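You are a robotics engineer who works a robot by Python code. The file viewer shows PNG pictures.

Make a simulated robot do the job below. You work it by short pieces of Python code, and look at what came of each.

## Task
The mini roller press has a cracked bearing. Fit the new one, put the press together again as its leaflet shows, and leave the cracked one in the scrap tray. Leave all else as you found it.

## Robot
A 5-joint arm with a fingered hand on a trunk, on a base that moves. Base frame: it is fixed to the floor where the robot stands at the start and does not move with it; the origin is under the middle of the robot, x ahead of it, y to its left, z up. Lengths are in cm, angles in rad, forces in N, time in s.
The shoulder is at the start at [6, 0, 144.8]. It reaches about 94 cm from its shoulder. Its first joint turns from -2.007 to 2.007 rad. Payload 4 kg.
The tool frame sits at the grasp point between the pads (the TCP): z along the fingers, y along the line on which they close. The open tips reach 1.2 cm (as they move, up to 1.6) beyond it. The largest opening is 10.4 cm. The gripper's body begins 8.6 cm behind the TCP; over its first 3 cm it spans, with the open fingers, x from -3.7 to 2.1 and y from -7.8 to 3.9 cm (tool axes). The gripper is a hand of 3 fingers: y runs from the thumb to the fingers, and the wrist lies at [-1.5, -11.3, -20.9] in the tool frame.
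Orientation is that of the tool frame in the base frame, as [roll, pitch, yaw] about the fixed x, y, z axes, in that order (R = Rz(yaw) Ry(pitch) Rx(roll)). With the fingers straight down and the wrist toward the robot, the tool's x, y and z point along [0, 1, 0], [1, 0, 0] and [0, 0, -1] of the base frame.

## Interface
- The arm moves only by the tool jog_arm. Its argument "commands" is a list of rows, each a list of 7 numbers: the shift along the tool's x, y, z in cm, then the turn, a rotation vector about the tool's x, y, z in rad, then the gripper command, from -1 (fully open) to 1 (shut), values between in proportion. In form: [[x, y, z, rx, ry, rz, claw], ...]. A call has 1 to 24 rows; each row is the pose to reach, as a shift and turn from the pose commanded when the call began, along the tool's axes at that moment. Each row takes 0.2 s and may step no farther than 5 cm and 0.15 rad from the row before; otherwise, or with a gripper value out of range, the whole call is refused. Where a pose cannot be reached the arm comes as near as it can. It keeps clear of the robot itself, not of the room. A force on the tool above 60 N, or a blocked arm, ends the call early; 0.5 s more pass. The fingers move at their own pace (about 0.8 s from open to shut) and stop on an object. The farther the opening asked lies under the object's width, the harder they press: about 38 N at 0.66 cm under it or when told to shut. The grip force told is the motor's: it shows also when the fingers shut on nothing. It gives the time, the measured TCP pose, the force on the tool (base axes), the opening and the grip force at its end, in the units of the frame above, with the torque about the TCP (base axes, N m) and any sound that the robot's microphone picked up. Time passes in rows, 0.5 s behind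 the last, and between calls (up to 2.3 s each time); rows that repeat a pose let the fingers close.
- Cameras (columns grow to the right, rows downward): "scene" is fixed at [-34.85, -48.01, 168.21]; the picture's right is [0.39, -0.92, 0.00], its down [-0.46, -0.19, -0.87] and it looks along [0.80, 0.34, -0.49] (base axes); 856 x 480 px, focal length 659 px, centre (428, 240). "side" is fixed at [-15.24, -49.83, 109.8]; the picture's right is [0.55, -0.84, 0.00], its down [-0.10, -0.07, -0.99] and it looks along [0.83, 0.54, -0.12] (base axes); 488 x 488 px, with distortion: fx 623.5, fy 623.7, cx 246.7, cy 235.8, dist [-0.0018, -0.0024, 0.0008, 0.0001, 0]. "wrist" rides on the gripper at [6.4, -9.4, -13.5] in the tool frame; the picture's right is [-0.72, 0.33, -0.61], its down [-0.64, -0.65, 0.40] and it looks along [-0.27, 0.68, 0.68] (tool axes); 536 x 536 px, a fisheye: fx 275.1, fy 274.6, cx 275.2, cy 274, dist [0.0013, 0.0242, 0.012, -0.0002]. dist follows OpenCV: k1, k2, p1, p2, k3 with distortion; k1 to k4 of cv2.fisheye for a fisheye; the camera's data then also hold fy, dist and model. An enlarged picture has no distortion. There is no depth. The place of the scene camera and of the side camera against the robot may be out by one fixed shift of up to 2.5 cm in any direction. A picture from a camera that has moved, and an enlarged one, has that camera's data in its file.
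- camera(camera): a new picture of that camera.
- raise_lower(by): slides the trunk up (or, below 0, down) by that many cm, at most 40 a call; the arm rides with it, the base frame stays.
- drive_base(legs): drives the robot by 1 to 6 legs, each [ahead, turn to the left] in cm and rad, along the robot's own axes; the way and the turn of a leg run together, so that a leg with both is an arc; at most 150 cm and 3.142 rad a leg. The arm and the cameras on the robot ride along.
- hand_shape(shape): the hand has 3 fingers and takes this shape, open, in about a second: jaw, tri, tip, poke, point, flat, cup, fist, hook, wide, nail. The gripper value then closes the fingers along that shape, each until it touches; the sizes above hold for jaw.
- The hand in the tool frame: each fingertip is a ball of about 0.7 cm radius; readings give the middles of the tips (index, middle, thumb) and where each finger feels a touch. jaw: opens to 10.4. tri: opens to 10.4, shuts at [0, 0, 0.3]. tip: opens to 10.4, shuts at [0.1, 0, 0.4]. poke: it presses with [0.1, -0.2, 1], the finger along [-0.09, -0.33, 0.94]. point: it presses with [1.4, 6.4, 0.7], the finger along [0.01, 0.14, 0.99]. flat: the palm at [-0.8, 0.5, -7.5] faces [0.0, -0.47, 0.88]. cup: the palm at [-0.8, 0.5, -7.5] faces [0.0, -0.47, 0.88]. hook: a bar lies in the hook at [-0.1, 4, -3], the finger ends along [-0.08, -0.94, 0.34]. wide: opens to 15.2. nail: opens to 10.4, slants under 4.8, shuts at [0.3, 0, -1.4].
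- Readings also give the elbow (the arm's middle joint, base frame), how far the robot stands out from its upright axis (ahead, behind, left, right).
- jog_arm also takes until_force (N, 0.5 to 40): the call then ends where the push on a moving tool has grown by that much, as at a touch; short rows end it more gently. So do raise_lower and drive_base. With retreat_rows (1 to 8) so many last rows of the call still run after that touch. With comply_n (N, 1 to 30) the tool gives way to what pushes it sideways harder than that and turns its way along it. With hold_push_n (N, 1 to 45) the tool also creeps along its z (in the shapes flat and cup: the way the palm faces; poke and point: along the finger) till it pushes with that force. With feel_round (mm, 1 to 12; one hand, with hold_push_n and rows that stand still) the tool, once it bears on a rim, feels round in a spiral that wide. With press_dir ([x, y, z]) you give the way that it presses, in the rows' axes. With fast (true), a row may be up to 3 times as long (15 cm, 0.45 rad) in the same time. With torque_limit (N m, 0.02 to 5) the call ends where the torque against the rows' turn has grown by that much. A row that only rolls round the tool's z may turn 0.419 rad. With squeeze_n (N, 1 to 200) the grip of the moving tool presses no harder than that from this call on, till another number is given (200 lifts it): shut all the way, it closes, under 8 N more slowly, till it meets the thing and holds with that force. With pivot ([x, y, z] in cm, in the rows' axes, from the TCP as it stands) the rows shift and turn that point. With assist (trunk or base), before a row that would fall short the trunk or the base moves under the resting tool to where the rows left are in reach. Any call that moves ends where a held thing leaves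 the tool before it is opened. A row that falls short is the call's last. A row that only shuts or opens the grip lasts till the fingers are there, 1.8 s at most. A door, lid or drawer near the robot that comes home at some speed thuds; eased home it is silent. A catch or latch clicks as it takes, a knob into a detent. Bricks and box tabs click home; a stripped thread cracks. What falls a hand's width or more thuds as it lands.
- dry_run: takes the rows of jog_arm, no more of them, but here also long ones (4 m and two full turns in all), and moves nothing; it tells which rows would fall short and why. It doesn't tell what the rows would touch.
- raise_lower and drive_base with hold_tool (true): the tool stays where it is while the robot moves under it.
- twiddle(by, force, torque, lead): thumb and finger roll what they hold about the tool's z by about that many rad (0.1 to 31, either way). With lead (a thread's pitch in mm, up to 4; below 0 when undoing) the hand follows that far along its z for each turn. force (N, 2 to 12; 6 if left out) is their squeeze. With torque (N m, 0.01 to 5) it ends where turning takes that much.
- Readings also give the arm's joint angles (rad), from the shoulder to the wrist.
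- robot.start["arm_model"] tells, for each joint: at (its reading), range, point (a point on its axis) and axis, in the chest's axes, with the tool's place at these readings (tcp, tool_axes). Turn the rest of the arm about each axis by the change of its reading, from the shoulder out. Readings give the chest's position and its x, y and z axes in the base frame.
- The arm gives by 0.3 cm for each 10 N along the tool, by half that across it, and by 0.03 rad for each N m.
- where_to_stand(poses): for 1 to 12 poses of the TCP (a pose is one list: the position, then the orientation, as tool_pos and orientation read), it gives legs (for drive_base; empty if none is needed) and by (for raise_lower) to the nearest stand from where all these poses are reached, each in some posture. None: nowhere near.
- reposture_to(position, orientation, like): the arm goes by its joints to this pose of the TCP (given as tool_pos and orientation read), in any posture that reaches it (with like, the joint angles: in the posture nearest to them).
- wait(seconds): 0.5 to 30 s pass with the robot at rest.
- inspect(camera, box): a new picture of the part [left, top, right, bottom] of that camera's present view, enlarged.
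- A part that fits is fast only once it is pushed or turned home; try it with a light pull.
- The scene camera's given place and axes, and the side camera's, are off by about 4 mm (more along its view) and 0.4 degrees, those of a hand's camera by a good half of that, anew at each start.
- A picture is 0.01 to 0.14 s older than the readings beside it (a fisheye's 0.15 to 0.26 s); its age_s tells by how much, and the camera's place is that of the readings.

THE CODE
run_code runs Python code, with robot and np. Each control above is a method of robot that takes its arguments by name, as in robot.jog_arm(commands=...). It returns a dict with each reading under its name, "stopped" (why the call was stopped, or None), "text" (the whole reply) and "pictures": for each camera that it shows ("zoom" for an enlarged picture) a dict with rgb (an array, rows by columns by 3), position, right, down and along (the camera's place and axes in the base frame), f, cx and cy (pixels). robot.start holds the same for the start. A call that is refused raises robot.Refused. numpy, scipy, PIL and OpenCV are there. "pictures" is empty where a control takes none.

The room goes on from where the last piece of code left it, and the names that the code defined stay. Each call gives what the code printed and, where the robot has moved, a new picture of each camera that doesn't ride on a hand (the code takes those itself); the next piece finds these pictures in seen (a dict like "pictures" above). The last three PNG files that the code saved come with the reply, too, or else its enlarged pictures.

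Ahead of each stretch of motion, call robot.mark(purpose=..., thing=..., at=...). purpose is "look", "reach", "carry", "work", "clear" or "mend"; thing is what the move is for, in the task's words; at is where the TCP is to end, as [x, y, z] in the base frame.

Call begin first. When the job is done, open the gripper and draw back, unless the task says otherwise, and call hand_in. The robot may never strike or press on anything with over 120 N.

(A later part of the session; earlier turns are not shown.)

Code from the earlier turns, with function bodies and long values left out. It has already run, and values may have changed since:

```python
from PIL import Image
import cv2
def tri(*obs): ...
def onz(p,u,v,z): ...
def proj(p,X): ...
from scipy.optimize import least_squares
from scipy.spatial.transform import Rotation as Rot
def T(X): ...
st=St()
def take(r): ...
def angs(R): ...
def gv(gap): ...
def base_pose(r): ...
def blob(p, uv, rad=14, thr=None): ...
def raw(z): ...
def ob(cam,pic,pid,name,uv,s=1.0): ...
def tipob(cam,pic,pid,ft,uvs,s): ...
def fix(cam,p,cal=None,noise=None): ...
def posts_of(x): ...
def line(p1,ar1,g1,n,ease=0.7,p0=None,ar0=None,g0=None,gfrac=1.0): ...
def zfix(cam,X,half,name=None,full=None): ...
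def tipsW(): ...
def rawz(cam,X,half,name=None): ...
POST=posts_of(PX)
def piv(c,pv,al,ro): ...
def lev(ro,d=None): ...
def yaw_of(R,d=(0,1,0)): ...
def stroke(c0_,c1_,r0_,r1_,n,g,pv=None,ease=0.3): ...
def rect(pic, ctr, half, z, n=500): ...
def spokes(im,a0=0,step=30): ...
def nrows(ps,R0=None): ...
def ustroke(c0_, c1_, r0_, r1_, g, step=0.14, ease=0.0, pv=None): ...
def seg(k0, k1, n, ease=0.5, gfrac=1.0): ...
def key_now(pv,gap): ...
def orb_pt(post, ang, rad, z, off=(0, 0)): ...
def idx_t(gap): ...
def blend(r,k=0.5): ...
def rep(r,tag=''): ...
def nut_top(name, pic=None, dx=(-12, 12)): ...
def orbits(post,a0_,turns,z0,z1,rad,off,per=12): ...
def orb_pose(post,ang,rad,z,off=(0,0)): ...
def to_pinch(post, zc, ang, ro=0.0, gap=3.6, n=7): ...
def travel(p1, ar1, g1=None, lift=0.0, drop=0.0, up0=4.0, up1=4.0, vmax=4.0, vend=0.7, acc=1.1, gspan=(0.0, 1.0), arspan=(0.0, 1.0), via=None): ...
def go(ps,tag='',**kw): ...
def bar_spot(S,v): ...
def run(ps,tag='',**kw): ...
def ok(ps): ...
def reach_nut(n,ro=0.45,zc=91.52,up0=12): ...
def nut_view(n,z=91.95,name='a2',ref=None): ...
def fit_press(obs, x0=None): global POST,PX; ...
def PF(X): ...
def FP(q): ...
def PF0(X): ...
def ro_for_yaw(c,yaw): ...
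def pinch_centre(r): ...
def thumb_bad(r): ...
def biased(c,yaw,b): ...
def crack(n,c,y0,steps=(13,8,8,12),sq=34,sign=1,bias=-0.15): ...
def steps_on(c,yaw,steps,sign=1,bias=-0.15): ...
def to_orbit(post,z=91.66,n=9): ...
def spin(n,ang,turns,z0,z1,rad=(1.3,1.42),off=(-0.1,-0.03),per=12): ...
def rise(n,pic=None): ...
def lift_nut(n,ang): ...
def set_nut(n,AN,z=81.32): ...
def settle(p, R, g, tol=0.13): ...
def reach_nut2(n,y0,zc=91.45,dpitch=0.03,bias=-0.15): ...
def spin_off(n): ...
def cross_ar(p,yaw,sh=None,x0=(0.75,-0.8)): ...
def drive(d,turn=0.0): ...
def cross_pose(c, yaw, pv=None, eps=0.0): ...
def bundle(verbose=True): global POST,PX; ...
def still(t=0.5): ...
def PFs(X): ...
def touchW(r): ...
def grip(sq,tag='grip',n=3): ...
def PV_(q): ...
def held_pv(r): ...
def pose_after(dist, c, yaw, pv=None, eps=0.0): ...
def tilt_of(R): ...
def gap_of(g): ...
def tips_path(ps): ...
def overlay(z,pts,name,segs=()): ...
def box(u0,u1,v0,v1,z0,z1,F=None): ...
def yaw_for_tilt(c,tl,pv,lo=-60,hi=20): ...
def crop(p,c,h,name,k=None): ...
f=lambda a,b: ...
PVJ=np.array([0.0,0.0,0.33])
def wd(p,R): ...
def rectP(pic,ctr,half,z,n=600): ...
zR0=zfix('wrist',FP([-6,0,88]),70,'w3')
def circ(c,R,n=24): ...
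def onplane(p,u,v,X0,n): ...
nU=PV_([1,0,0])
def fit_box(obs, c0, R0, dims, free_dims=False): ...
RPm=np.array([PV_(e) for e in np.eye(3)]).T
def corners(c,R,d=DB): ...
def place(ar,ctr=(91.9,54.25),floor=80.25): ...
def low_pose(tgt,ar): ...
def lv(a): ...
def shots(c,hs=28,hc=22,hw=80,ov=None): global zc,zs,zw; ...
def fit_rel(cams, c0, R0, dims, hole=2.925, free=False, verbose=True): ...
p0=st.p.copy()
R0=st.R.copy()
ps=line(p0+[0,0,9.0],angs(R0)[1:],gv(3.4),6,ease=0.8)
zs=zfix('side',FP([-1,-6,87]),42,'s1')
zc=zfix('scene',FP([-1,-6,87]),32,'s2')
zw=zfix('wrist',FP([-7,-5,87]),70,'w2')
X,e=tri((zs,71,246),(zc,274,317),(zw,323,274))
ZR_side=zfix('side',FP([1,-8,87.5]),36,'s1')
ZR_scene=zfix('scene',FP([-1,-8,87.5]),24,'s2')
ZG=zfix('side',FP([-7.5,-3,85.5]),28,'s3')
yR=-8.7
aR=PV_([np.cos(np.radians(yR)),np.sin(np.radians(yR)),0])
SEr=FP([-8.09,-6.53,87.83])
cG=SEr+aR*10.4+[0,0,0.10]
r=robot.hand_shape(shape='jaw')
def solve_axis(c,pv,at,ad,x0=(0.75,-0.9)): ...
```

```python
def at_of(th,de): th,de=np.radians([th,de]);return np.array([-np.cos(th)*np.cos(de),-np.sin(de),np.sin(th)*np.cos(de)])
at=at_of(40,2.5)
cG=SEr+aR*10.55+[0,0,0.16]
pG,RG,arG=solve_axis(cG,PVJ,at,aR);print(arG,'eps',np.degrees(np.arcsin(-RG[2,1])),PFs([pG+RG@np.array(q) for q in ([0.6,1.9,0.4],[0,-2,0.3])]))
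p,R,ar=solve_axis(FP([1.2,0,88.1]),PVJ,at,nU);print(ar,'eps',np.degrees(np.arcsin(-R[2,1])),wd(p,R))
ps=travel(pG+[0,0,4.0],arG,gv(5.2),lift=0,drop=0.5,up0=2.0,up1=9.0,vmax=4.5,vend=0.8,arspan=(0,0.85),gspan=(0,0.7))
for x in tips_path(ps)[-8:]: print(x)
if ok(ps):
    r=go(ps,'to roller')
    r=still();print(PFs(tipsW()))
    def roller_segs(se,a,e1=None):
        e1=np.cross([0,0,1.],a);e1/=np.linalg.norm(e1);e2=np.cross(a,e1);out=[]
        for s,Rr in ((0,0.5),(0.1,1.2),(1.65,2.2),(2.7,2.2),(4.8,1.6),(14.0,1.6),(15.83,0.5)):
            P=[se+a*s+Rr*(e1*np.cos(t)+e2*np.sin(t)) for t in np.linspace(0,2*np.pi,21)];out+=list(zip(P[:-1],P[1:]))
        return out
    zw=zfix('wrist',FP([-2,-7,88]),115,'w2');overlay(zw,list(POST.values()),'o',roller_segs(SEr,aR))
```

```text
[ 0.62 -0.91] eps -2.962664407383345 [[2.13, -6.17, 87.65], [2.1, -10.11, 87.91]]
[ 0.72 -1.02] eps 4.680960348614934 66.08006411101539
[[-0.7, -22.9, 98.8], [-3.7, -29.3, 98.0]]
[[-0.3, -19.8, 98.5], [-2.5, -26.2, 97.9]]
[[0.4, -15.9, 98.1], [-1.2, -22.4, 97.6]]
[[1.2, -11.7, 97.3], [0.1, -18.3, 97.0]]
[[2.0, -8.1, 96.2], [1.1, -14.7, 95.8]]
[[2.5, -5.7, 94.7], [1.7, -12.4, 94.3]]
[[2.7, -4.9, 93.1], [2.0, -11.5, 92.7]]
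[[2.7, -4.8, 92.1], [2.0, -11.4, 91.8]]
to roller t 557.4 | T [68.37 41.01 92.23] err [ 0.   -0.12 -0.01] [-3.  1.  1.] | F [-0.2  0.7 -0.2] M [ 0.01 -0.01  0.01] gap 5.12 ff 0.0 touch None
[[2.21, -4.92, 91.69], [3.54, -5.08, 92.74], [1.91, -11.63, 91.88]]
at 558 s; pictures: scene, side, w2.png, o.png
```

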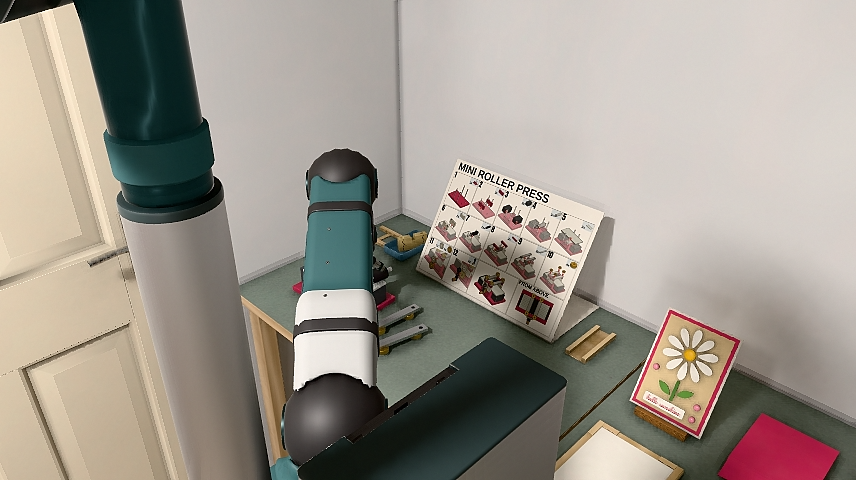

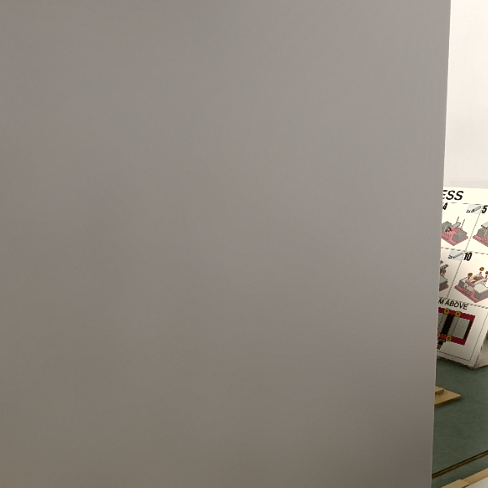

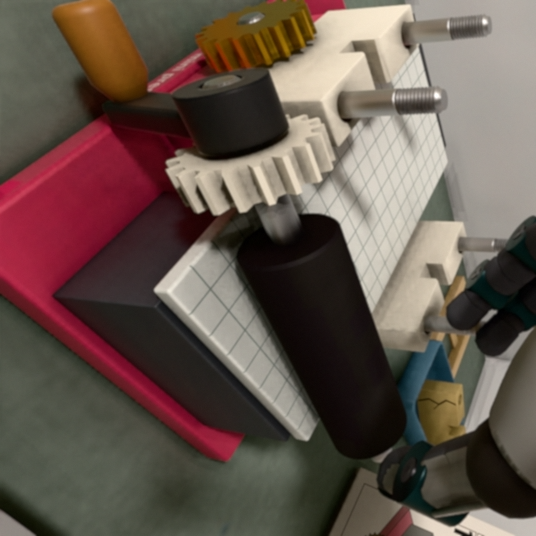

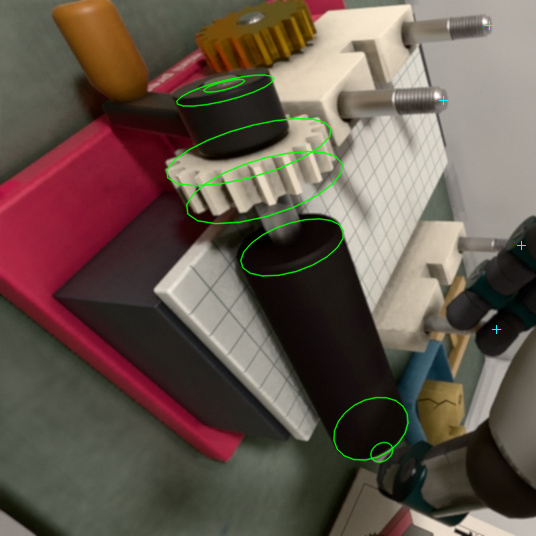

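```python
pG,RG,arG=solve_axis(cG,np.array([0,-0.03,0.33]),at,aR)
ps=line(pG,arG,gv(4.2),6,ease=0.6)
r=run(ps,'down',until_force=3)
print(PFs(tipsW()),touchW(r))
tp=np.array(PFs(tipsW()))
if not r['stopped'] and abs(tp[0,2]-87.65)<0.2:
    r=grip(14);print(PFs(tipsW()),touchW(r),r['fingertips'])
    r=grip(28);print(PFs(tipsW()),touchW(r),r['fingertips'])
    r=still();print(T(r['mean force']),T(r['wrist_torque']))
    zw=zfix('wrist',FP([-2,-7,88]),115,'w2');overlay(zw,list(POST.values()),'o',roller_segs(SEr,aR))
```

```text
down t 560.1 | T [68.46 41.25 88.11] err [ 0.09  0.09 -0.13] [ 2. -2.  2.] | F [ 0.6 -0.4 -0.2] M [-0.   -0.02  0.  ] gap 4.14 ff 0.1 touch None
[[2.32, -5.22, 87.57], [3.61, -5.4, 88.68], [2.01, -10.89, 87.76]] []
grip t 561.2 | T [68.46 41.23 88.13] err [ 0.04  0.03 -0.05] [ 1. -2.  1.] | F [-0.1 -0.3 -0. ] M [ 0.01  0.01 -0.03] gap 2.58 ff 12.4 touch [[0.62, 1.51, 0.36], [-0.86, 1.42, 0.5], [0.03, -1.69, 0.46]]
[[2.24, -5.96, 87.54], [3.48, -6.3, 88.65], [2.16, -10.33, 87.72]] [[2.14, -6.46, 87.54], [3.34, -6.72, 88.38], [2.31, -9.7, 87.67]] [[0.6, 2.01, 0.41], [-1.09, 1.87, 0.37], [0.04, -2.33, 0.34]]
grip t 562.0 | T [68.46 41.24 88.1 ] err [ 0.03  0.02 -0.05] [ 1. -1. -1.] | F [-0.2 -0.   0.2] M [ 0.02 -0.   -0.01] gap 2.31 ff 27.9 touch [[0.66, 1.48, 0.26], [-1.04, 1.39, 0.49], [-0.01, -1.65, 0.33]]
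[[2.2, -6.06, 87.54], [3.51, -6.25, 88.63], [2.21, -10.15, 87.73]] [[2.06, -6.47, 87.56], [3.48, -6.77, 88.47], [2.27, -9.66, 87.77]] [[0.61, 1.91, 0.35], [-1.1, 1.92, 0.38], [0.0, -2.14, 0.33]]
[ 0.06  0.11 -0.08] [ 0.03  0.   -0.03]
at 562 s; pictures: scene, side, w2.png, o.png
```

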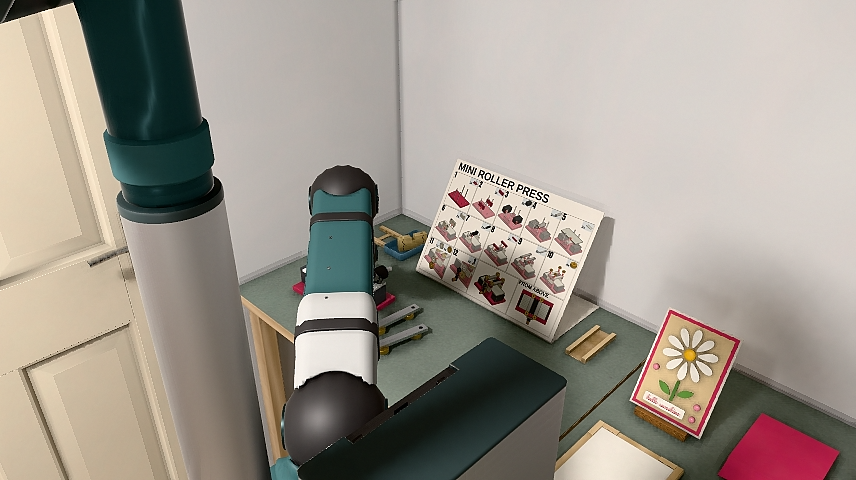

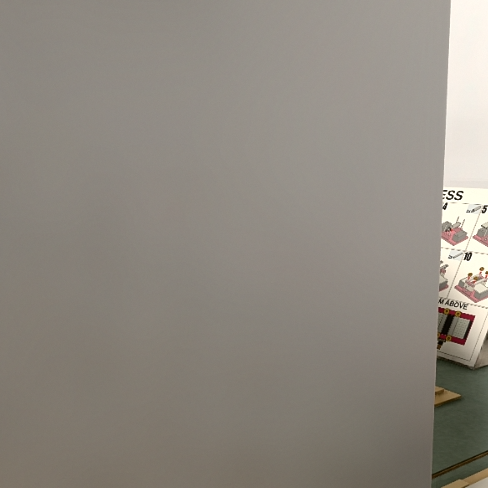

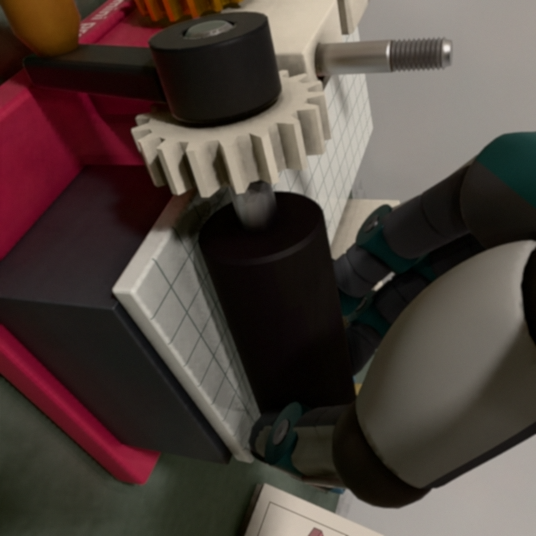

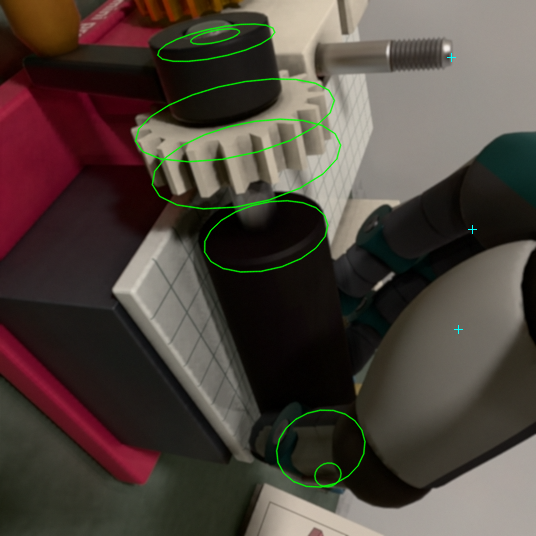

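```python
ROL_GRIP2=(st.mp.copy(),st.mR.copy(),np.array(st.r['fingertips']))
seT=st.mR.T@(SEr+[0,0,0.1]-aR*0.12-st.mp);atM=st.mR.T@aR     # roller's near end and axis in the tool frame
pvR=seT+atM*10.6;print(seT,atM,pvR)
pF_,RF_,arF_=solve_axis(FP([-9.4+10.6,0,88.03]),pvR,atM,nU);print(T(pF_),arF_,wd(pF_,RF_))
robot.mark(purpose='carry',thing='top roller',at=[float(x) for x in pF_])
p0=st.p.copy();R0=st.R.copy()
ps=[(p0+[0,0,h],R0,1.0) for h in (0.2,0.5,1.0,1.6,2.3,3.0)]
r=run(ps,'lift',until_force=7)
print(PFs(tipsW()),r['fingertips'])
if not r['stopped']:
    ps=travel(pF_+[0,0,3.6],arF_,1.0,lift=3.0,drop=2.2,up0=2.2,up1=2.2,vmax=1.6,vend=0.5,acc=0.4)
    for p,R,g in ps: print(PF(p+R@seT).round(1),PF(p+R@(seT+atM*15.8)).round(1))
    print(ok(ps))
r=still();print(T(r['mean force']),T(r['wrist_torque']))
zw=zfix('wrist',FP([-2,-7,90.5]),115,'w2');overlay(zw,list(POST.values()),'o',roller_segs(st.mp+st.mR@seT,st.mR@atM))
```

```text
[ 8.21  0.36 -6.65] [-0.76 -0.04  0.64] [ 0.12 -0.1   0.18]
[66.91 49.28 88.24] [ 0.72 -1.02] 66.24078710224721
lift t 564.4 | T [68.51 41.16 91.19] err [ 0.04 -0.07  0.06] [-1. -1.  0.] | F [-0.5  0.4 -2.6] M [ 0.02 -0.07 -0.01] gap 2.18 ff 28.2 touch [[0.76, 1.44, 0.21], [-0.92, 1.4, 0.53], [0.14, -1.76, 0.39]]
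[[2.15, -6.21, 90.47], [3.44, -6.47, 91.66], [2.15, -10.27, 90.75]] [[0.77, 1.82, 0.42], [-1.0, 1.76, 0.36], [0.12, -2.19, 0.32]]
[-8.2 -6.5 91.4] [ 7.4 -8.9 91.4]
[-8.2 -6.5 91.9] [ 7.4 -8.9 91.9]
[-8.2 -6.5 92.4] [ 7.4 -8.9 92.4]
[-8.2 -6.5 92.9] [ 7.4 -8.9 92.9]
[-8.2 -6.5 93.6] [ 7.4 -8.9 93.6]
[-8.3 -6.2 94.7] [ 7.3 -8.5 94.7]
[-8.5 -5.2 95.3] [ 7.2 -7.1 95.3]
[-8.7 -4.  95.5] [ 7.  -5.5 95.5]
[-8.9 -2.8 95.5] [ 6.8 -3.8 95.5]
[-9.1 -1.6 95.3] [ 6.6 -2.1 95.3]
[-9.3 -0.5 94.7] [ 6.5 -0.6 94.8]
[-9.4 -0.  93.8] [ 6.4 -0.  93.8]
[-9.4 -0.  93.1] [ 6.4  0.  93.1]
[-9.4 -0.  92.6] [ 6.4  0.  92.6]
[-9.4 -0.  92.1] [ 6.4  0.  92.1]
[-9.4 -0.  91.6] [ 6.4  0.  91.6]
True
[ 0.14 -0.24 -2.95] [ 0.   -0.09  0.01]
at 565 s; pictures: scene, side, w2.png, o.png
```

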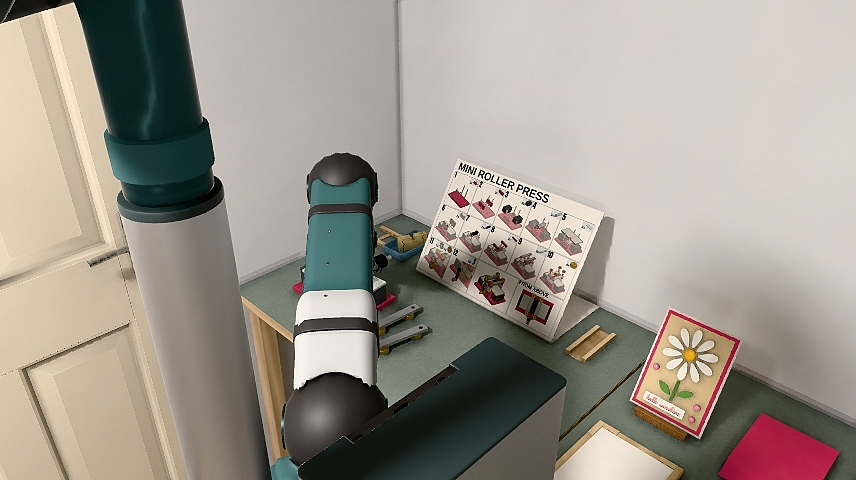

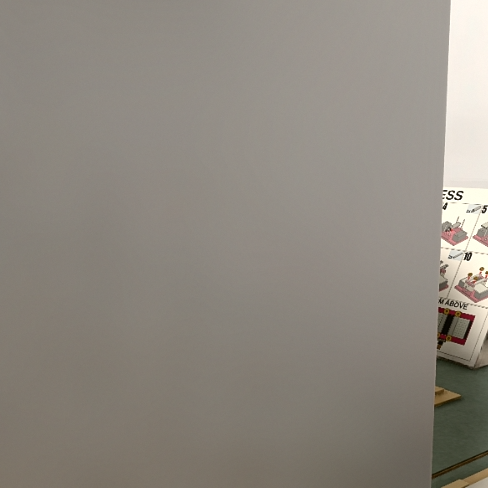

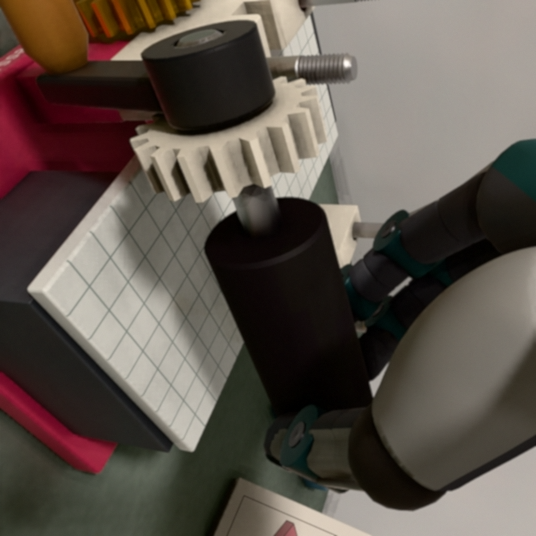

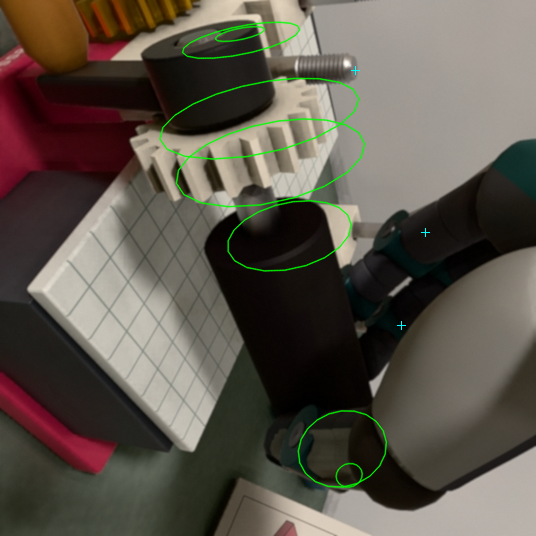

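```python
se=st.mp+st.mR@seT;a=st.mR@atM
za=zfix('wrist',se+a*1.0+[0,0,-0.7],45,'c1')
zb=zfix('wrist',se+a*7+[0,0,-0.3],55,'c2')
```

```text
at 565 s; pictures: c1.png, c2.png
```

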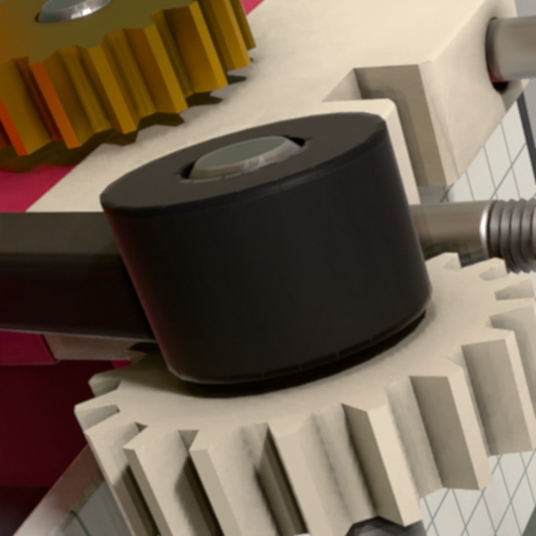

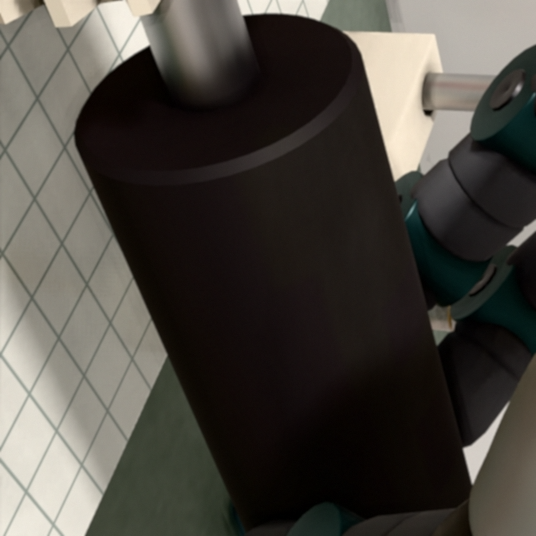

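```python
from scipy.ndimage import map_coordinates, gaussian_filter
RD=dict(Rb=1.58,sb=4.8,sb1=14.0,Rh=1.2,sh=0.12,ch=0.08)
def rol_contour(p,se,a,D,smax=9.3,far=False):
    o=np.array(p['position']);out=[]
    e1=np.cross([0,0,1.],a);e1/=np.linalg.norm(e1);e2=np.cross(a,e1)
    w=o-se;w=w-(w@a)*a;dd=np.linalg.norm(w);w/=dd;t=np.cross(a,w)
    def sil(R,s,sg):
        c=R/dd;n=w*c+sg*t*np.sqrt(1-c*c);return se+a*s+R*n,n
    for sg in (1,-1):
        for s in np.linspace(D['sb']+0.35,smax,14): out.append(sil(D['Rb'],s,sg))
    for s in np.linspace(D['sh']+0.3,D['sh']+1.1,5):
        up=1 if t[2]>0 else -1
        out.append(sil(D['Rh'],s,up))
    for ang in np.r_[np.linspace(-75,-30,6),np.linspace(30,75,6)]:
        n=-w*np.cos(np.radians(ang))+t*np.sin(np.radians(ang));out.append((se+a*D['sb']+(D['Rb']-D['ch'])*n,n-a*0.3))
    for ang in np.linspace(-85,85,15):
        n=-w*np.cos(np.radians(ang))+t*np.sin(np.radians(ang));out.append((se+a*D['sh']+(D['Rh']-0.05)*n,n-a*0.3))
    if far:
        for ang in np.linspace(-70,70,9):
            n=w*np.cos(np.radians(ang))+t*np.sin(np.radians(ang));out.append((se+a*(D['sb1']-D['ch'])+D['Rb']*n,n*0.1+a))
    return np.array([x for x,n in out]),np.array([n for x,n in out])
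def img_normals(p,X,N,a):
    q=proj(p,X);tan=np.cross(N,a);nb=np.linalg.norm(tan,axis=1,keepdims=True)
    o=np.array(p['position']);view=X-o;view/=np.linalg.norm(view,axis=1,keepdims=True)
    issil=np.abs((N*view).sum(1))/np.linalg.norm(N,axis=1)<0.02
    tan=np.where(issil[:,None],a,tan/nb)
    tq=proj(p,X+0.01*tan)-q;tq/=np.linalg.norm(tq,axis=1,keepdims=True);n=np.stack([tq[:,1],-tq[:,0]],1)
    s=np.sign(((proj(p,X+0.01*N)-q)*n).sum(1));return q,n*s[:,None]
def find_edges(p,q,n,rng,pol=1,minstep=14):
    g=gaussian_filter(p['rgb'].astype(float).mean(2),0.8);H,Wd=g.shape;ts=np.arange(-rng,rng+0.01,0.5);E=[];ok_=[]
    for qq,nn in zip(q,n):
        P=qq+np.outer(ts,nn)
        if P.min()<2 or P[:,0].max()>Wd-3 or P[:,1].max()>H-3: E.append(qq);ok_.append(False);continue
        v=map_coordinates(g,[P[:,1],P[:,0]],order=1);d=(v[6:]-v[:-6])*pol
        if pol==1: d=d*(v[:-6]<62)
        k=d.argmax();good=d[k]>minstep and 0<k<len(d)-1
        sub=0.5*(d[k-1]-d[k+1])/(d[k-1]-2*d[k]+d[k+1]-1e-9) if good else 0
        E.append(qq+nn*(ts[k+3]+0.5*np.clip(sub,-1,1)));ok_.append(good)
    return np.array(E),np.array(ok_)
def fit_roller(pics,se0,a0,free=(),fixpose=False,rngs=(30,14,7,5),smax=9.3,far=False,pin=None,D0=None):
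    D=dict(D0 or RD);se,a=se0.copy(),a0.copy()
    for rng in rngs:
        ed=[]
        for p in pics:
            X,N=rol_contour(p,se,a,D,smax,far);q,n=img_normals(p,X,N,a);E,g=find_edges(p,q,n,rng);ed.append((E,n,g))
        def un(x):
            e1=np.cross([0,0,1.],a);e1/=np.linalg.norm(e1);a2=a+x[3]*e1+x[4]*np.array([0,0,1.]);a2/=np.linalg.norm(a2)
            D2=dict(D);[D2.__setitem__(k,D[k]+x[5+i]) for i,k in enumerate(free)];return se+x[:3],a2,D2
        def f(x):
            s2,a2,D2=un(x);out=[]
            for p,(E,n,g) in zip(pics,ed):
                X,N=rol_contour(p,s2,a2,D2,smax,far);out.append((((proj(p,X)-E)*n).sum(1))[g])
            if fixpose: out.append(np.r_[(s2-se0)/0.01,(a2-a0)/0.001])
            if pin is not None:
                d=pin-s2;out.append((d-(d@a2)*a2)/0.03)
            return np.concatenate(out)
        o=least_squares(f,np.zeros(5+len(free)),loss='cauchy',f_scale=max(1.0,rng/5));se,a,D=un(o.x)
    ap=a@RPm;print('near end',PF(se).round(2),'yaw %.1f pitch %.1f'%(np.degrees(np.arctan2(ap[1],ap[0])),np.degrees(np.arcsin(ap[2]))),'far',PF(se+a*15.83).round(2),{k:round(D[k],2) for k in free},'n',len(o.fun),'med',np.median(np.abs(o.fun)).round(2),'out',(np.abs(o.fun)>2.5).sum())
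    return se,a,D,ed
def show_fit(p,se,a,D,ed,name,smax=9.3,far=False):
    im=p['rgb'].copy();X,N=rol_contour(p,se,a,D,smax,far)
    for q in proj(p,X): cv2.circle(im,tuple(np.round(q).astype(int)),2,(0,255,0),-1)
    for e,g in zip(ed[0],ed[2]):
        if g: cv2.circle(im,tuple(np.round(e).astype(int)),4,(255,0,255),1)
    Image.fromarray(im).save(name+'.png')
s_,a_,D_,ed=fit_roller([ZR_side,ZR_scene,ZG],SEr,aR,free=('Rb','sb','Rh','sb1'),rngs=(8,5,4),smax=13.6,far=True)
show_fit(ZR_scene,s_,a_,D_,ed[1],'c1',13.6,True)
s0,a0,D0_,ed0=fit_roller([zR0],FP([-9.4,0,87.93]),nU,free=('Rb','Rh','sb','sh'),fixpose=True,rngs=(20,10,5),D0=D_)
show_fit(zR0,s0,a0,D0_,ed0[0],'c2')
```

```text
near end [-8.35 -6.57 87.84] yaw -8.6 pitch 0.1 far [ 7.3  -8.95 87.86] {'Rb': np.float64(1.6), 'sb': np.float64(4.73), 'Rh': np.float64(1.18), 'sb1': np.float64(14.15)} n 132 med 0.23 out 0
near end [-9.4  -0.   87.83] yaw 0.0 pitch 0.0 far [ 6.43  0.   87.83] {'Rb': np.float64(1.62), 'Rh': np.float64(1.12), 'sb': np.float64(4.63), 'sh': np.float64(-0.08)} n 24 med 0.12 out 1
at 565 s; pictures: c1.png, c2.png
```

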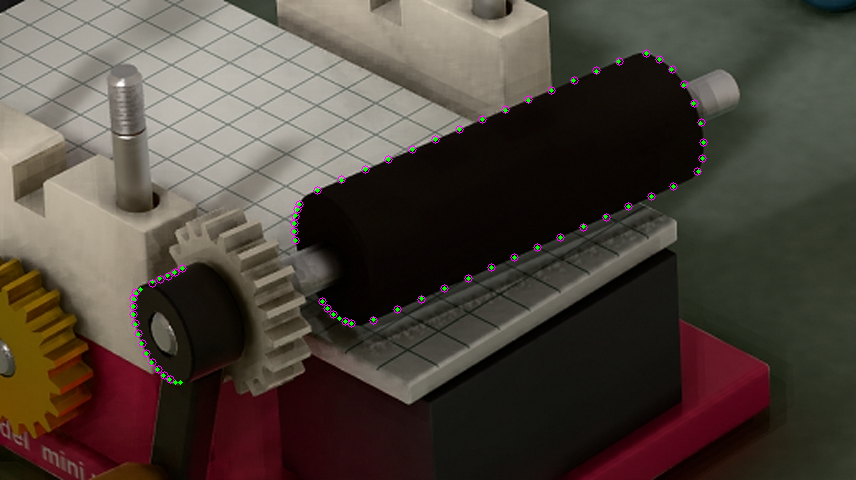

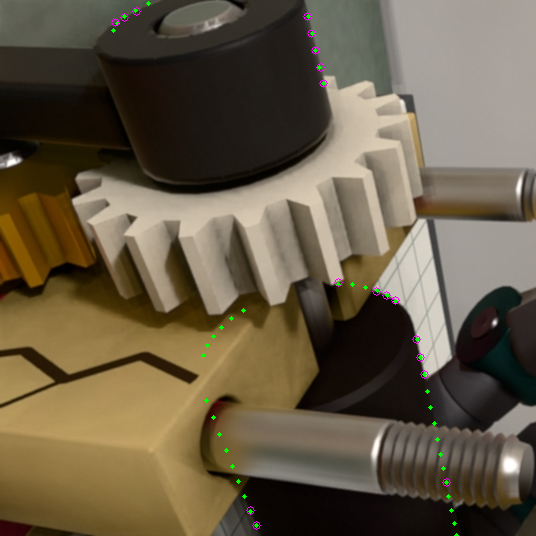

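```python
RD=dict(D_)
se=st.mp+st.mR@seT;a=st.mR@atM;piv0=se+a*10.6
a1=a+np.array([0,0,0.07]);a1/=np.linalg.norm(a1);se1=piv0-a1*10.7+[0,0,-0.1]
se1,a1,D1,ed=fit_roller([za,zb],se1,a1,rngs=(30,14,7,5))
show_fit(za,se1,a1,D1,ed[0],'c1');show_fit(zb,se1,a1,D1,ed[1],'c2')
print('axis at pinch',PF(se1+a1*10.7).round(2),'touches',touchW(st.r))
for t in st.r['touch']:
    d=st.mp+st.mR@np.array(t)-se1;print(round(np.linalg.norm(d-(d@a1)*a1),2),round(d@a1,2))
```

```text
near end [-8.52 -6.84 90.23] yaw -7.8 pitch 3.1 far [ 7.14 -8.99 91.08] {} n 49 med 0.21 out 0
axis at pinch [ 2.06 -8.29 90.8 ] touches [[1.81, -6.62, 90.59], [3.3, -6.81, 91.6], [2.09, -9.76, 90.86]]
1.64 10.21
1.8 11.76
1.46 10.92
at 565 s; pictures: c1.png, c2.png
```

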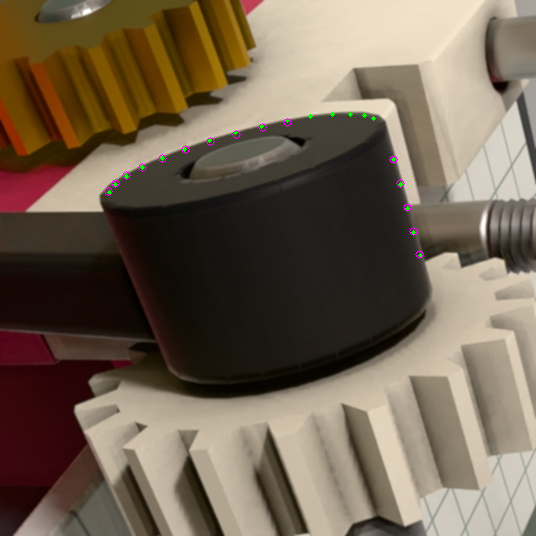

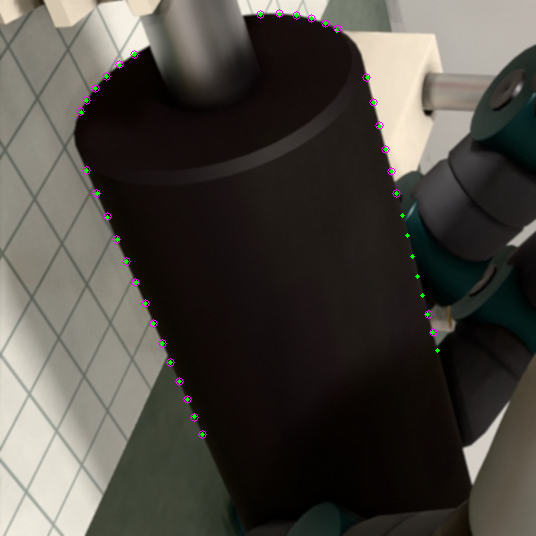

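```python
seT=st.mR.T@(se1+PV_([0.03,0.1,0.05])-st.mp);atM=st.mR.T@a1;pvR=seT+atM*10.7
pF_,RF_,arF_=solve_axis(FP([-9.44+10.7,0,87.95]),pvR,atM,nU)
print(arF_,wd(pF_,RF_),'eps',np.degrees(np.arcsin(-RF_[2,1])),PFs([pF_+RF_@np.array(q) for q in st.r['fingertips']]),'NR',(RF_.T@(POST['NR']+PV_([0.35,0,0.15])-pF_)).round(1),'NL',(RF_.T@(POST['NL']+PV_([0.35,0,0.15])-pF_)).round(1))
ps=travel(pF_+[0,0,3.3]+PV_([-0.05,0,0]),arF_,1.0,lift=3.2,drop=2.4,up0=2.2,up1=2.2,vmax=1.6,vend=0.5,acc=0.4)
print([PF(p+R@seT).round(1).tolist() for p,R,g in ps])
if ok(ps):
    r=go(ps,'carry')
    r=still();print(T(r['mean force']),T(r['wrist_torque']),r['fingertips'])
    se=st.mp+st.mR@seT;a=st.mR@atM;print(PF(se),a@RPm)
    za=zfix('wrist',se+a*1.5,50,'c1');zb=zfix('wrist',se+a*7,60,'c2');zw=zfix('wrist',FP([-1,0,89.5]),110,'w2')
    se1,a1,D1,ed=fit_roller([za,zb],se,a,rngs=(24,12,7,5))
    show_fit(za,se1,a1,D1,ed[0],'c1');show_fit(zb,se1,a1,D1,ed[1],'c2')
    overlay(zw,list(POST.values()),'w2',box(-6.41,-4.83,-4.02,4.02,84.72,88.52)+box(4.83,6.41,-4.02,4.02,84.72,88.52))
```

```text
[ 0.77 -0.99] 67.177760776331 eps 5.929241478362739 [[0.9, 1.87, 87.35], [2.27, 1.96, 88.47], [1.46, -2.06, 88.23]] NR [ 3.2 -3.3 -6.8] NL [ 2.7  2.5 -7.2]
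[[-8.4, -6.7, 90.7], [-8.4, -6.7, 91.2], [-8.4, -6.7, 91.7], [-8.4, -6.7, 92.2], [-8.4, -6.7, 93.0], [-8.4, -6.4, 94.0], [-8.6, -5.3, 94.7], [-8.9, -4.0, 95.1], [-9.1, -2.8, 95.2], [-9.3, -1.5, 95.0], [-9.4, -0.4, 94.5], [-9.5, -0.0, 93.5], [-9.5, -0.0, 92.8], [-9.5, -0.0, 92.2], [-9.5, -0.0, 91.7], [-9.5, -0.0, 91.2]]
carry t 568.4 | T [67.01 49.38 91.86] err [0.02 0.05 0.23] [ 9.  1. -3.] | F [ 0.5  0.3 -3. ] M [ 0.01 -0.05  0.  ] gap 2.18 ff 27.7 touch [[0.84, 1.52, 0.3], [-0.9, 1.43, 0.5], [0.08, -1.75, 0.28]]
[-0.28  0.28 -3.24] [ 0.01 -0.04 -0.03] [[0.77, 1.82, 0.42], [-1.0, 1.76, 0.36], [0.12, -2.19, 0.32]]
[-9.41  0.03 91.39] [ 1. -0. -0.]
near end [-9.5  -0.13 91.24] yaw -0.2 pitch -0.1 far [ 6.33 -0.17 91.22] {} n 43 med 0.1 out 0
at 569 s; pictures: scene, side, c1.png, c2.png, w2.png
```

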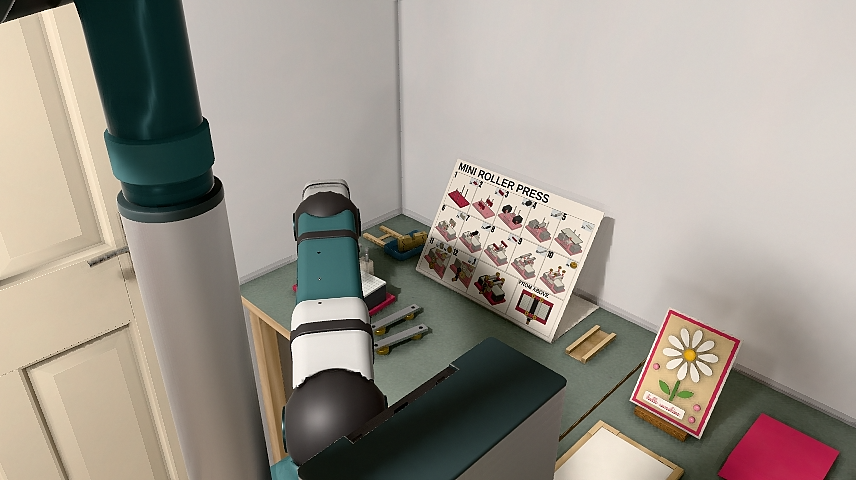

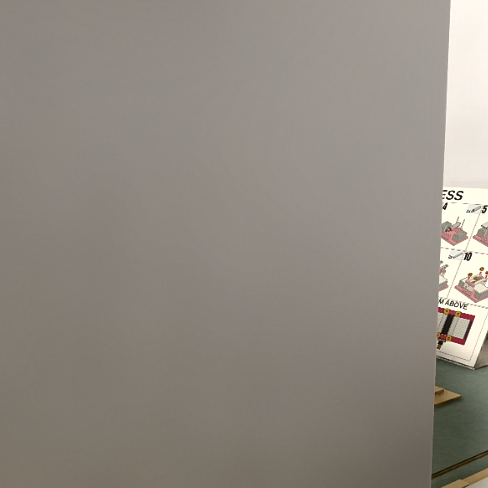

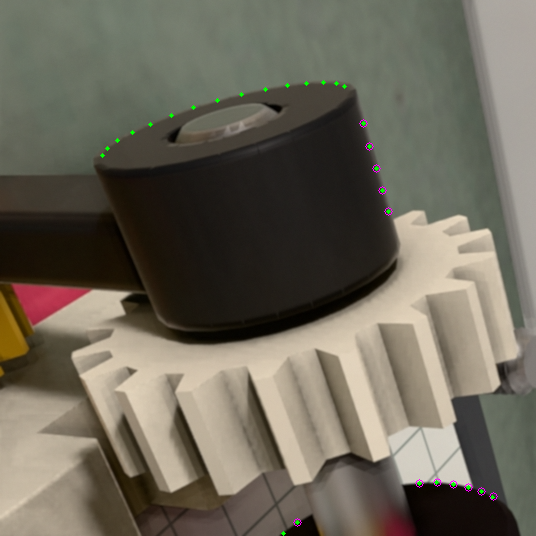

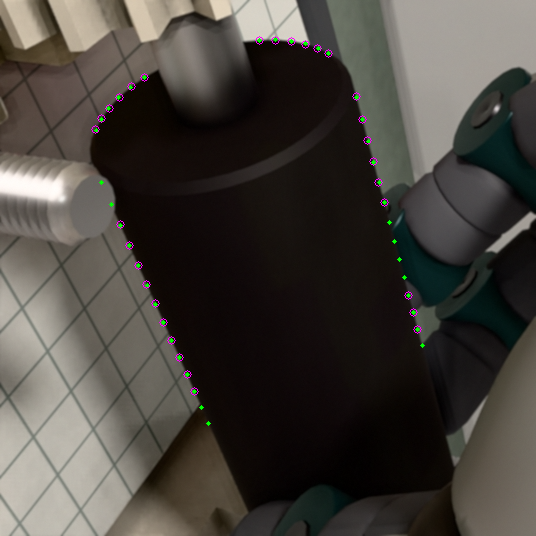

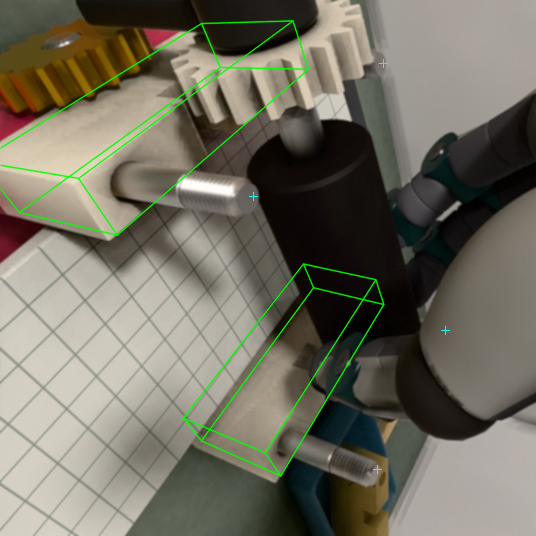

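```python
zn=zfix('wrist',FP([-5.6,-2.9,89.5]),55,'c1');zf=zfix('wrist',FP([5.6,-2.9,89.5]),32,'c2')
overlay(zn,list(POST.values())+[FP([-6.41,-4.02,88.52]),FP([-4.83,-4.02,88.52]),FP([-6.41,-0.55,88.52]),FP([-4.83,-0.55,88.52])],'c1')
overlay(zf,list(POST.values())+[FP([6.41,-4.02,88.52]),FP([4.83,-4.02,88.52])],'c2')
```

```text
at 569 s; pictures: c1.png, c2.png
```

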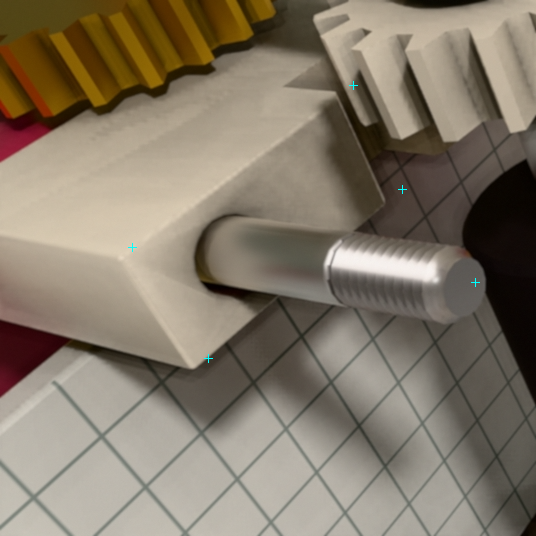

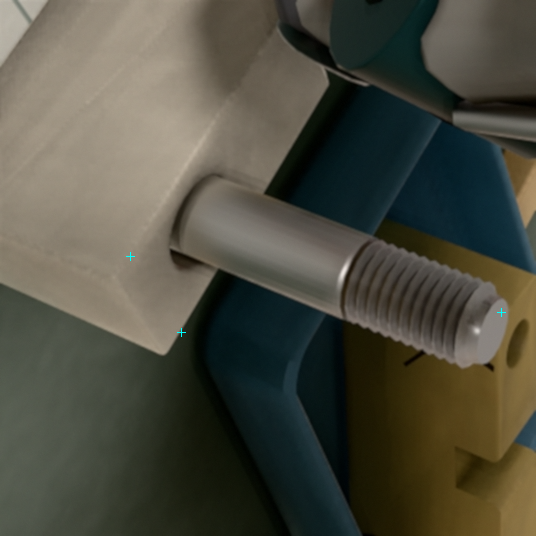

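```python
def fit_off(obs,prior=0.3,rot=False):
    # obs: (pic,X,uv,sigma) -> shift (press axes) of the press as this camera sees it
    def f(x):
        Rr=Rot.from_rotvec(RPm@x[3:6]).as_matrix() if rot else np.eye(3);c=FP([0,0,89])
        return np.concatenate([(proj(p,c+Rr@(X-c)+RPm@x[:3])[0]-uv)/s for p,X,uv,s in obs]+[x[:3]/prior]+([x[3:]/0.01] if rot else []))
    o=least_squares(f,np.zeros(6 if rot else 3));cov=np.linalg.inv(o.jac.T@o.jac)
    print('off',o.x[:3].round(2),np.degrees(o.x[3:]).round(1),'sd',np.sqrt(np.diag(cov))[:3].round(2),'res',o.fun.round(1));return o.x
obsP=[(zn,POST['NR'],(464,287),2),(zf,POST['FR'],(491,331),3),(zw,POST['NL'],(378,64),3)]
obsN=[(zn,FP([-6.41,-4.02,88.52]),(118,258),2),(zn,FP([-4.83,-4.02,88.52]),(192,370),2),(zn,FP([-6.41,-0.55,88.52]),(334,92),2),(zn,FP([-4.83,-0.55,88.52]),(386,202),2)]
obsF=[(zf,FP([4.83,-4.02,88.52]),(114,277),2),(zf,FP([6.41,-4.02,88.52]),(164,356),2),(zf,FP([6.41,-0.55,88.52]),(329,80),2)]
fit_off(obsP);fit_off(obsN);fit_off(obsF);x=fit_off(obsP+obsN+obsF,rot=True)
```

```text
off [-0.08 -0.2   0.03] [] sd [0.04 0.03 0.04] res [-0.7  0.5  0.7 -0.6  0.8 -0.3 -0.3 -0.7  0.1]
off [ 0.12 -0.1  -0.25] [] sd [0.04 0.04 0.08] res [-1.3  0.4 -0.3 -1.   1.4  2.   0.5 -1.5  0.4 -0.3 -0.8]
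off [ 0.48 -0.13 -0.34] [] sd [0.13 0.04 0.08] res [-0.7  1.8  0.1 -1.   0.8 -1.   1.6 -0.4 -1.1]
off [ 0.06 -0.21 -0.14] [-1.3 -0.2 -0.5] sd [0.03 0.02 0.03] res [-0.7  0.5 -1.1 -0.3 -1.1  0.9 -0.9 -0.3  0.4 -0.4  1.5  1.3  0.7 -1.4 -0.7  1.9  0.6  0.8  0.8 -2.9  0.2 -0.7 -0.5 -2.2 -0.4 -0.9]
at 569 s; pictures: none, as the robot has not moved
```

```python
robot.mark(purpose='work',thing='top roller',at=[float(x) for x in pF_])
seT=st.mR.T@(se1-st.mp);atM=st.mR.T@a1
st.p=st.p+0.5*(st.mp+[0,0,0.1]-st.p)
p0=st.p.copy();R0=st.R.copy();mp1=st.mp.copy();print((st.mp-st.p)@RPm)
ps=[(p0+[0,0,-h]+PV_([0.15,0,0])*min(1,h/0.6),R0,1.0) for h in (0.3,0.6,0.85,1.05,1.25,1.45,1.7,2.0,2.3)]
r=run(ps,'lower',until_force=2.5)
r=still();print((st.mp-mp1)@RPm,r['fingertips'],T(r['mean force']),T(r['wrist_torque']))
se=st.mp+st.mR@seT;a=st.mR@atM;print(PF(se),a@RPm)
za=zfix('wrist',FP([-7.3,0,87.2]),55,'c1');zb=zfix('wrist',FP([-3.5,0,88.8]),55,'c2');zw=zfix('wrist',FP([-1,0,89.5]),110,'w2')
```

```text
[ 0.04 -0.   -0.03]
lower t 571.1 | T [67.12 49.33 90.  ] err [0. 0. 0.] [0. 0. 0.] | F [-2.  -0.9 -3.3] M [ 0.01 -0.04 -0.02] gap 2.09 ff 27.7 touch [[0.49, 1.62, 0.23], [-0.96, 1.3, 0.37], [0.28, -1.67, 0.38]]
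    stopped in row 9: the force on the tool changed by as much as was asked; the commanded pose now lies on the row's line, as far along as the tool got
[ 0.02  0.01 -1.74] [[0.23, 1.88, 0.36], [-1.07, 1.68, 0.37], [0.28, -2.08, 0.3]] [-2.43  0.04 -3.01] [-0.01 -0.05 -0.04]
[-9.48 -0.1  89.51] [ 1.   -0.01 -0.  ]
at 572 s; pictures: scene, side, c1.png, c2.png, w2.png
```

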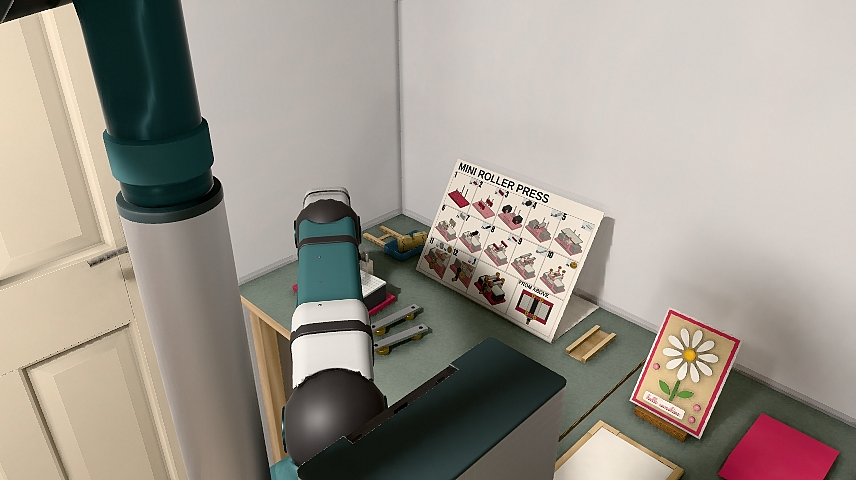

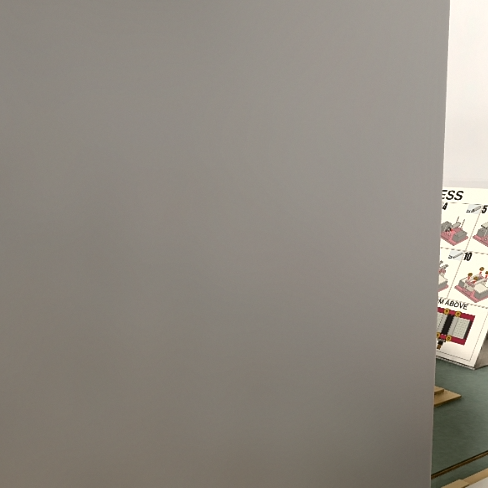

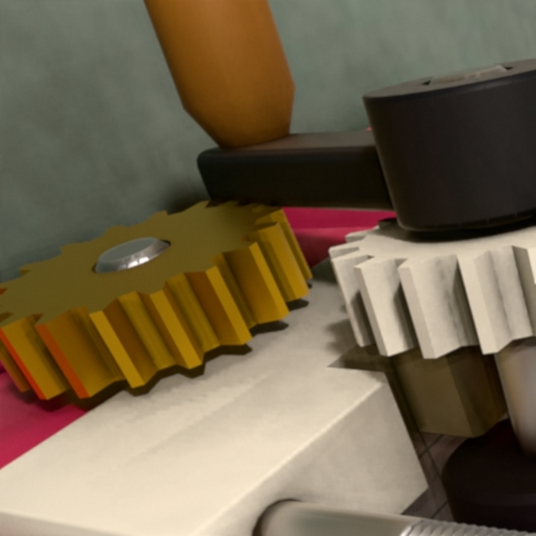

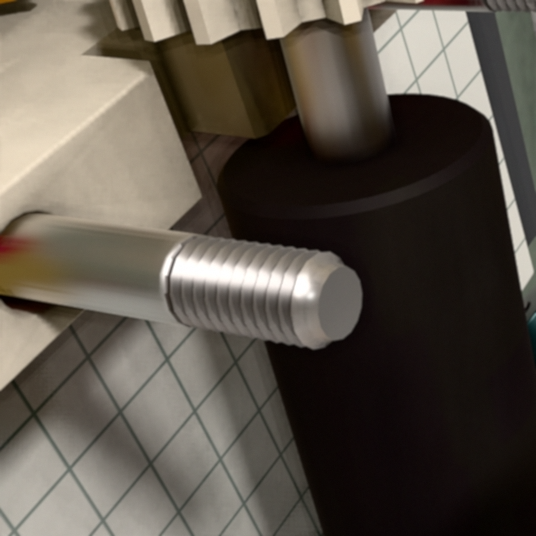

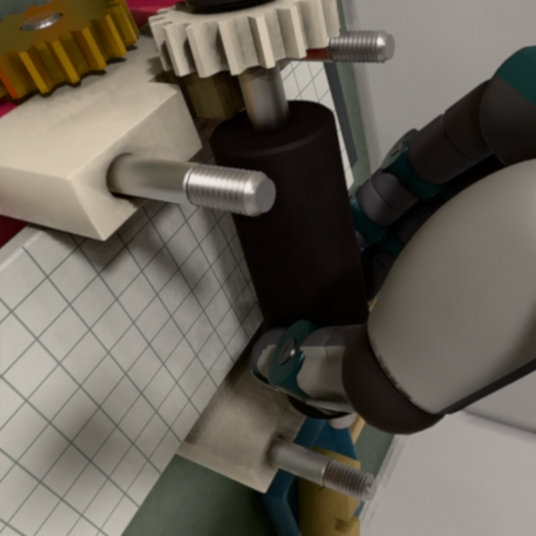

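```python
za=zfix('wrist',se+a*1.5,50,'c1');zb=zfix('wrist',se+a*7,60,'c2')
se1,a1,D1,ed=fit_roller([za,zb],se,a,rngs=(24,12,7,5))
show_fit(za,se1,a1,D1,ed[0],'c1');show_fit(zb,se1,a1,D1,ed[1],'c2')
x=fit_off([(zw,POST['NR'],(263,194),1.5),(zw,POST['FR'],(371,488),1.5),(zw,POST['NL'],(389,47),1.5),(zw,FP([-4.83,-4.02,88.52]),(105,241),2),(zw,FP([-6.41,-4.02,88.52]),(67,181),2),(zw,FP([6.41,-4.02,88.52]),(266,493),2)])
zf=zfix('wrist',FP([5.3,-1,89.3]),30,'c3')
```

```text
near end [-8.91  0.87 88.24] yaw 4.4 pitch -3.5 far [ 6.85  2.07 87.27] {} n 11 med 0.09 out 0
off [-0.03 -0.06  0.11] [] sd [0.03 0.03 0.03] res [ 0.5  2.   0.8 -0.1 -0.5  0.4  0.  -1.1 -0.5 -2.  -0.8 -0.2 -0.1 -0.2  0.4]
at 572 s; pictures: c1.png, c2.png, c3.png
```

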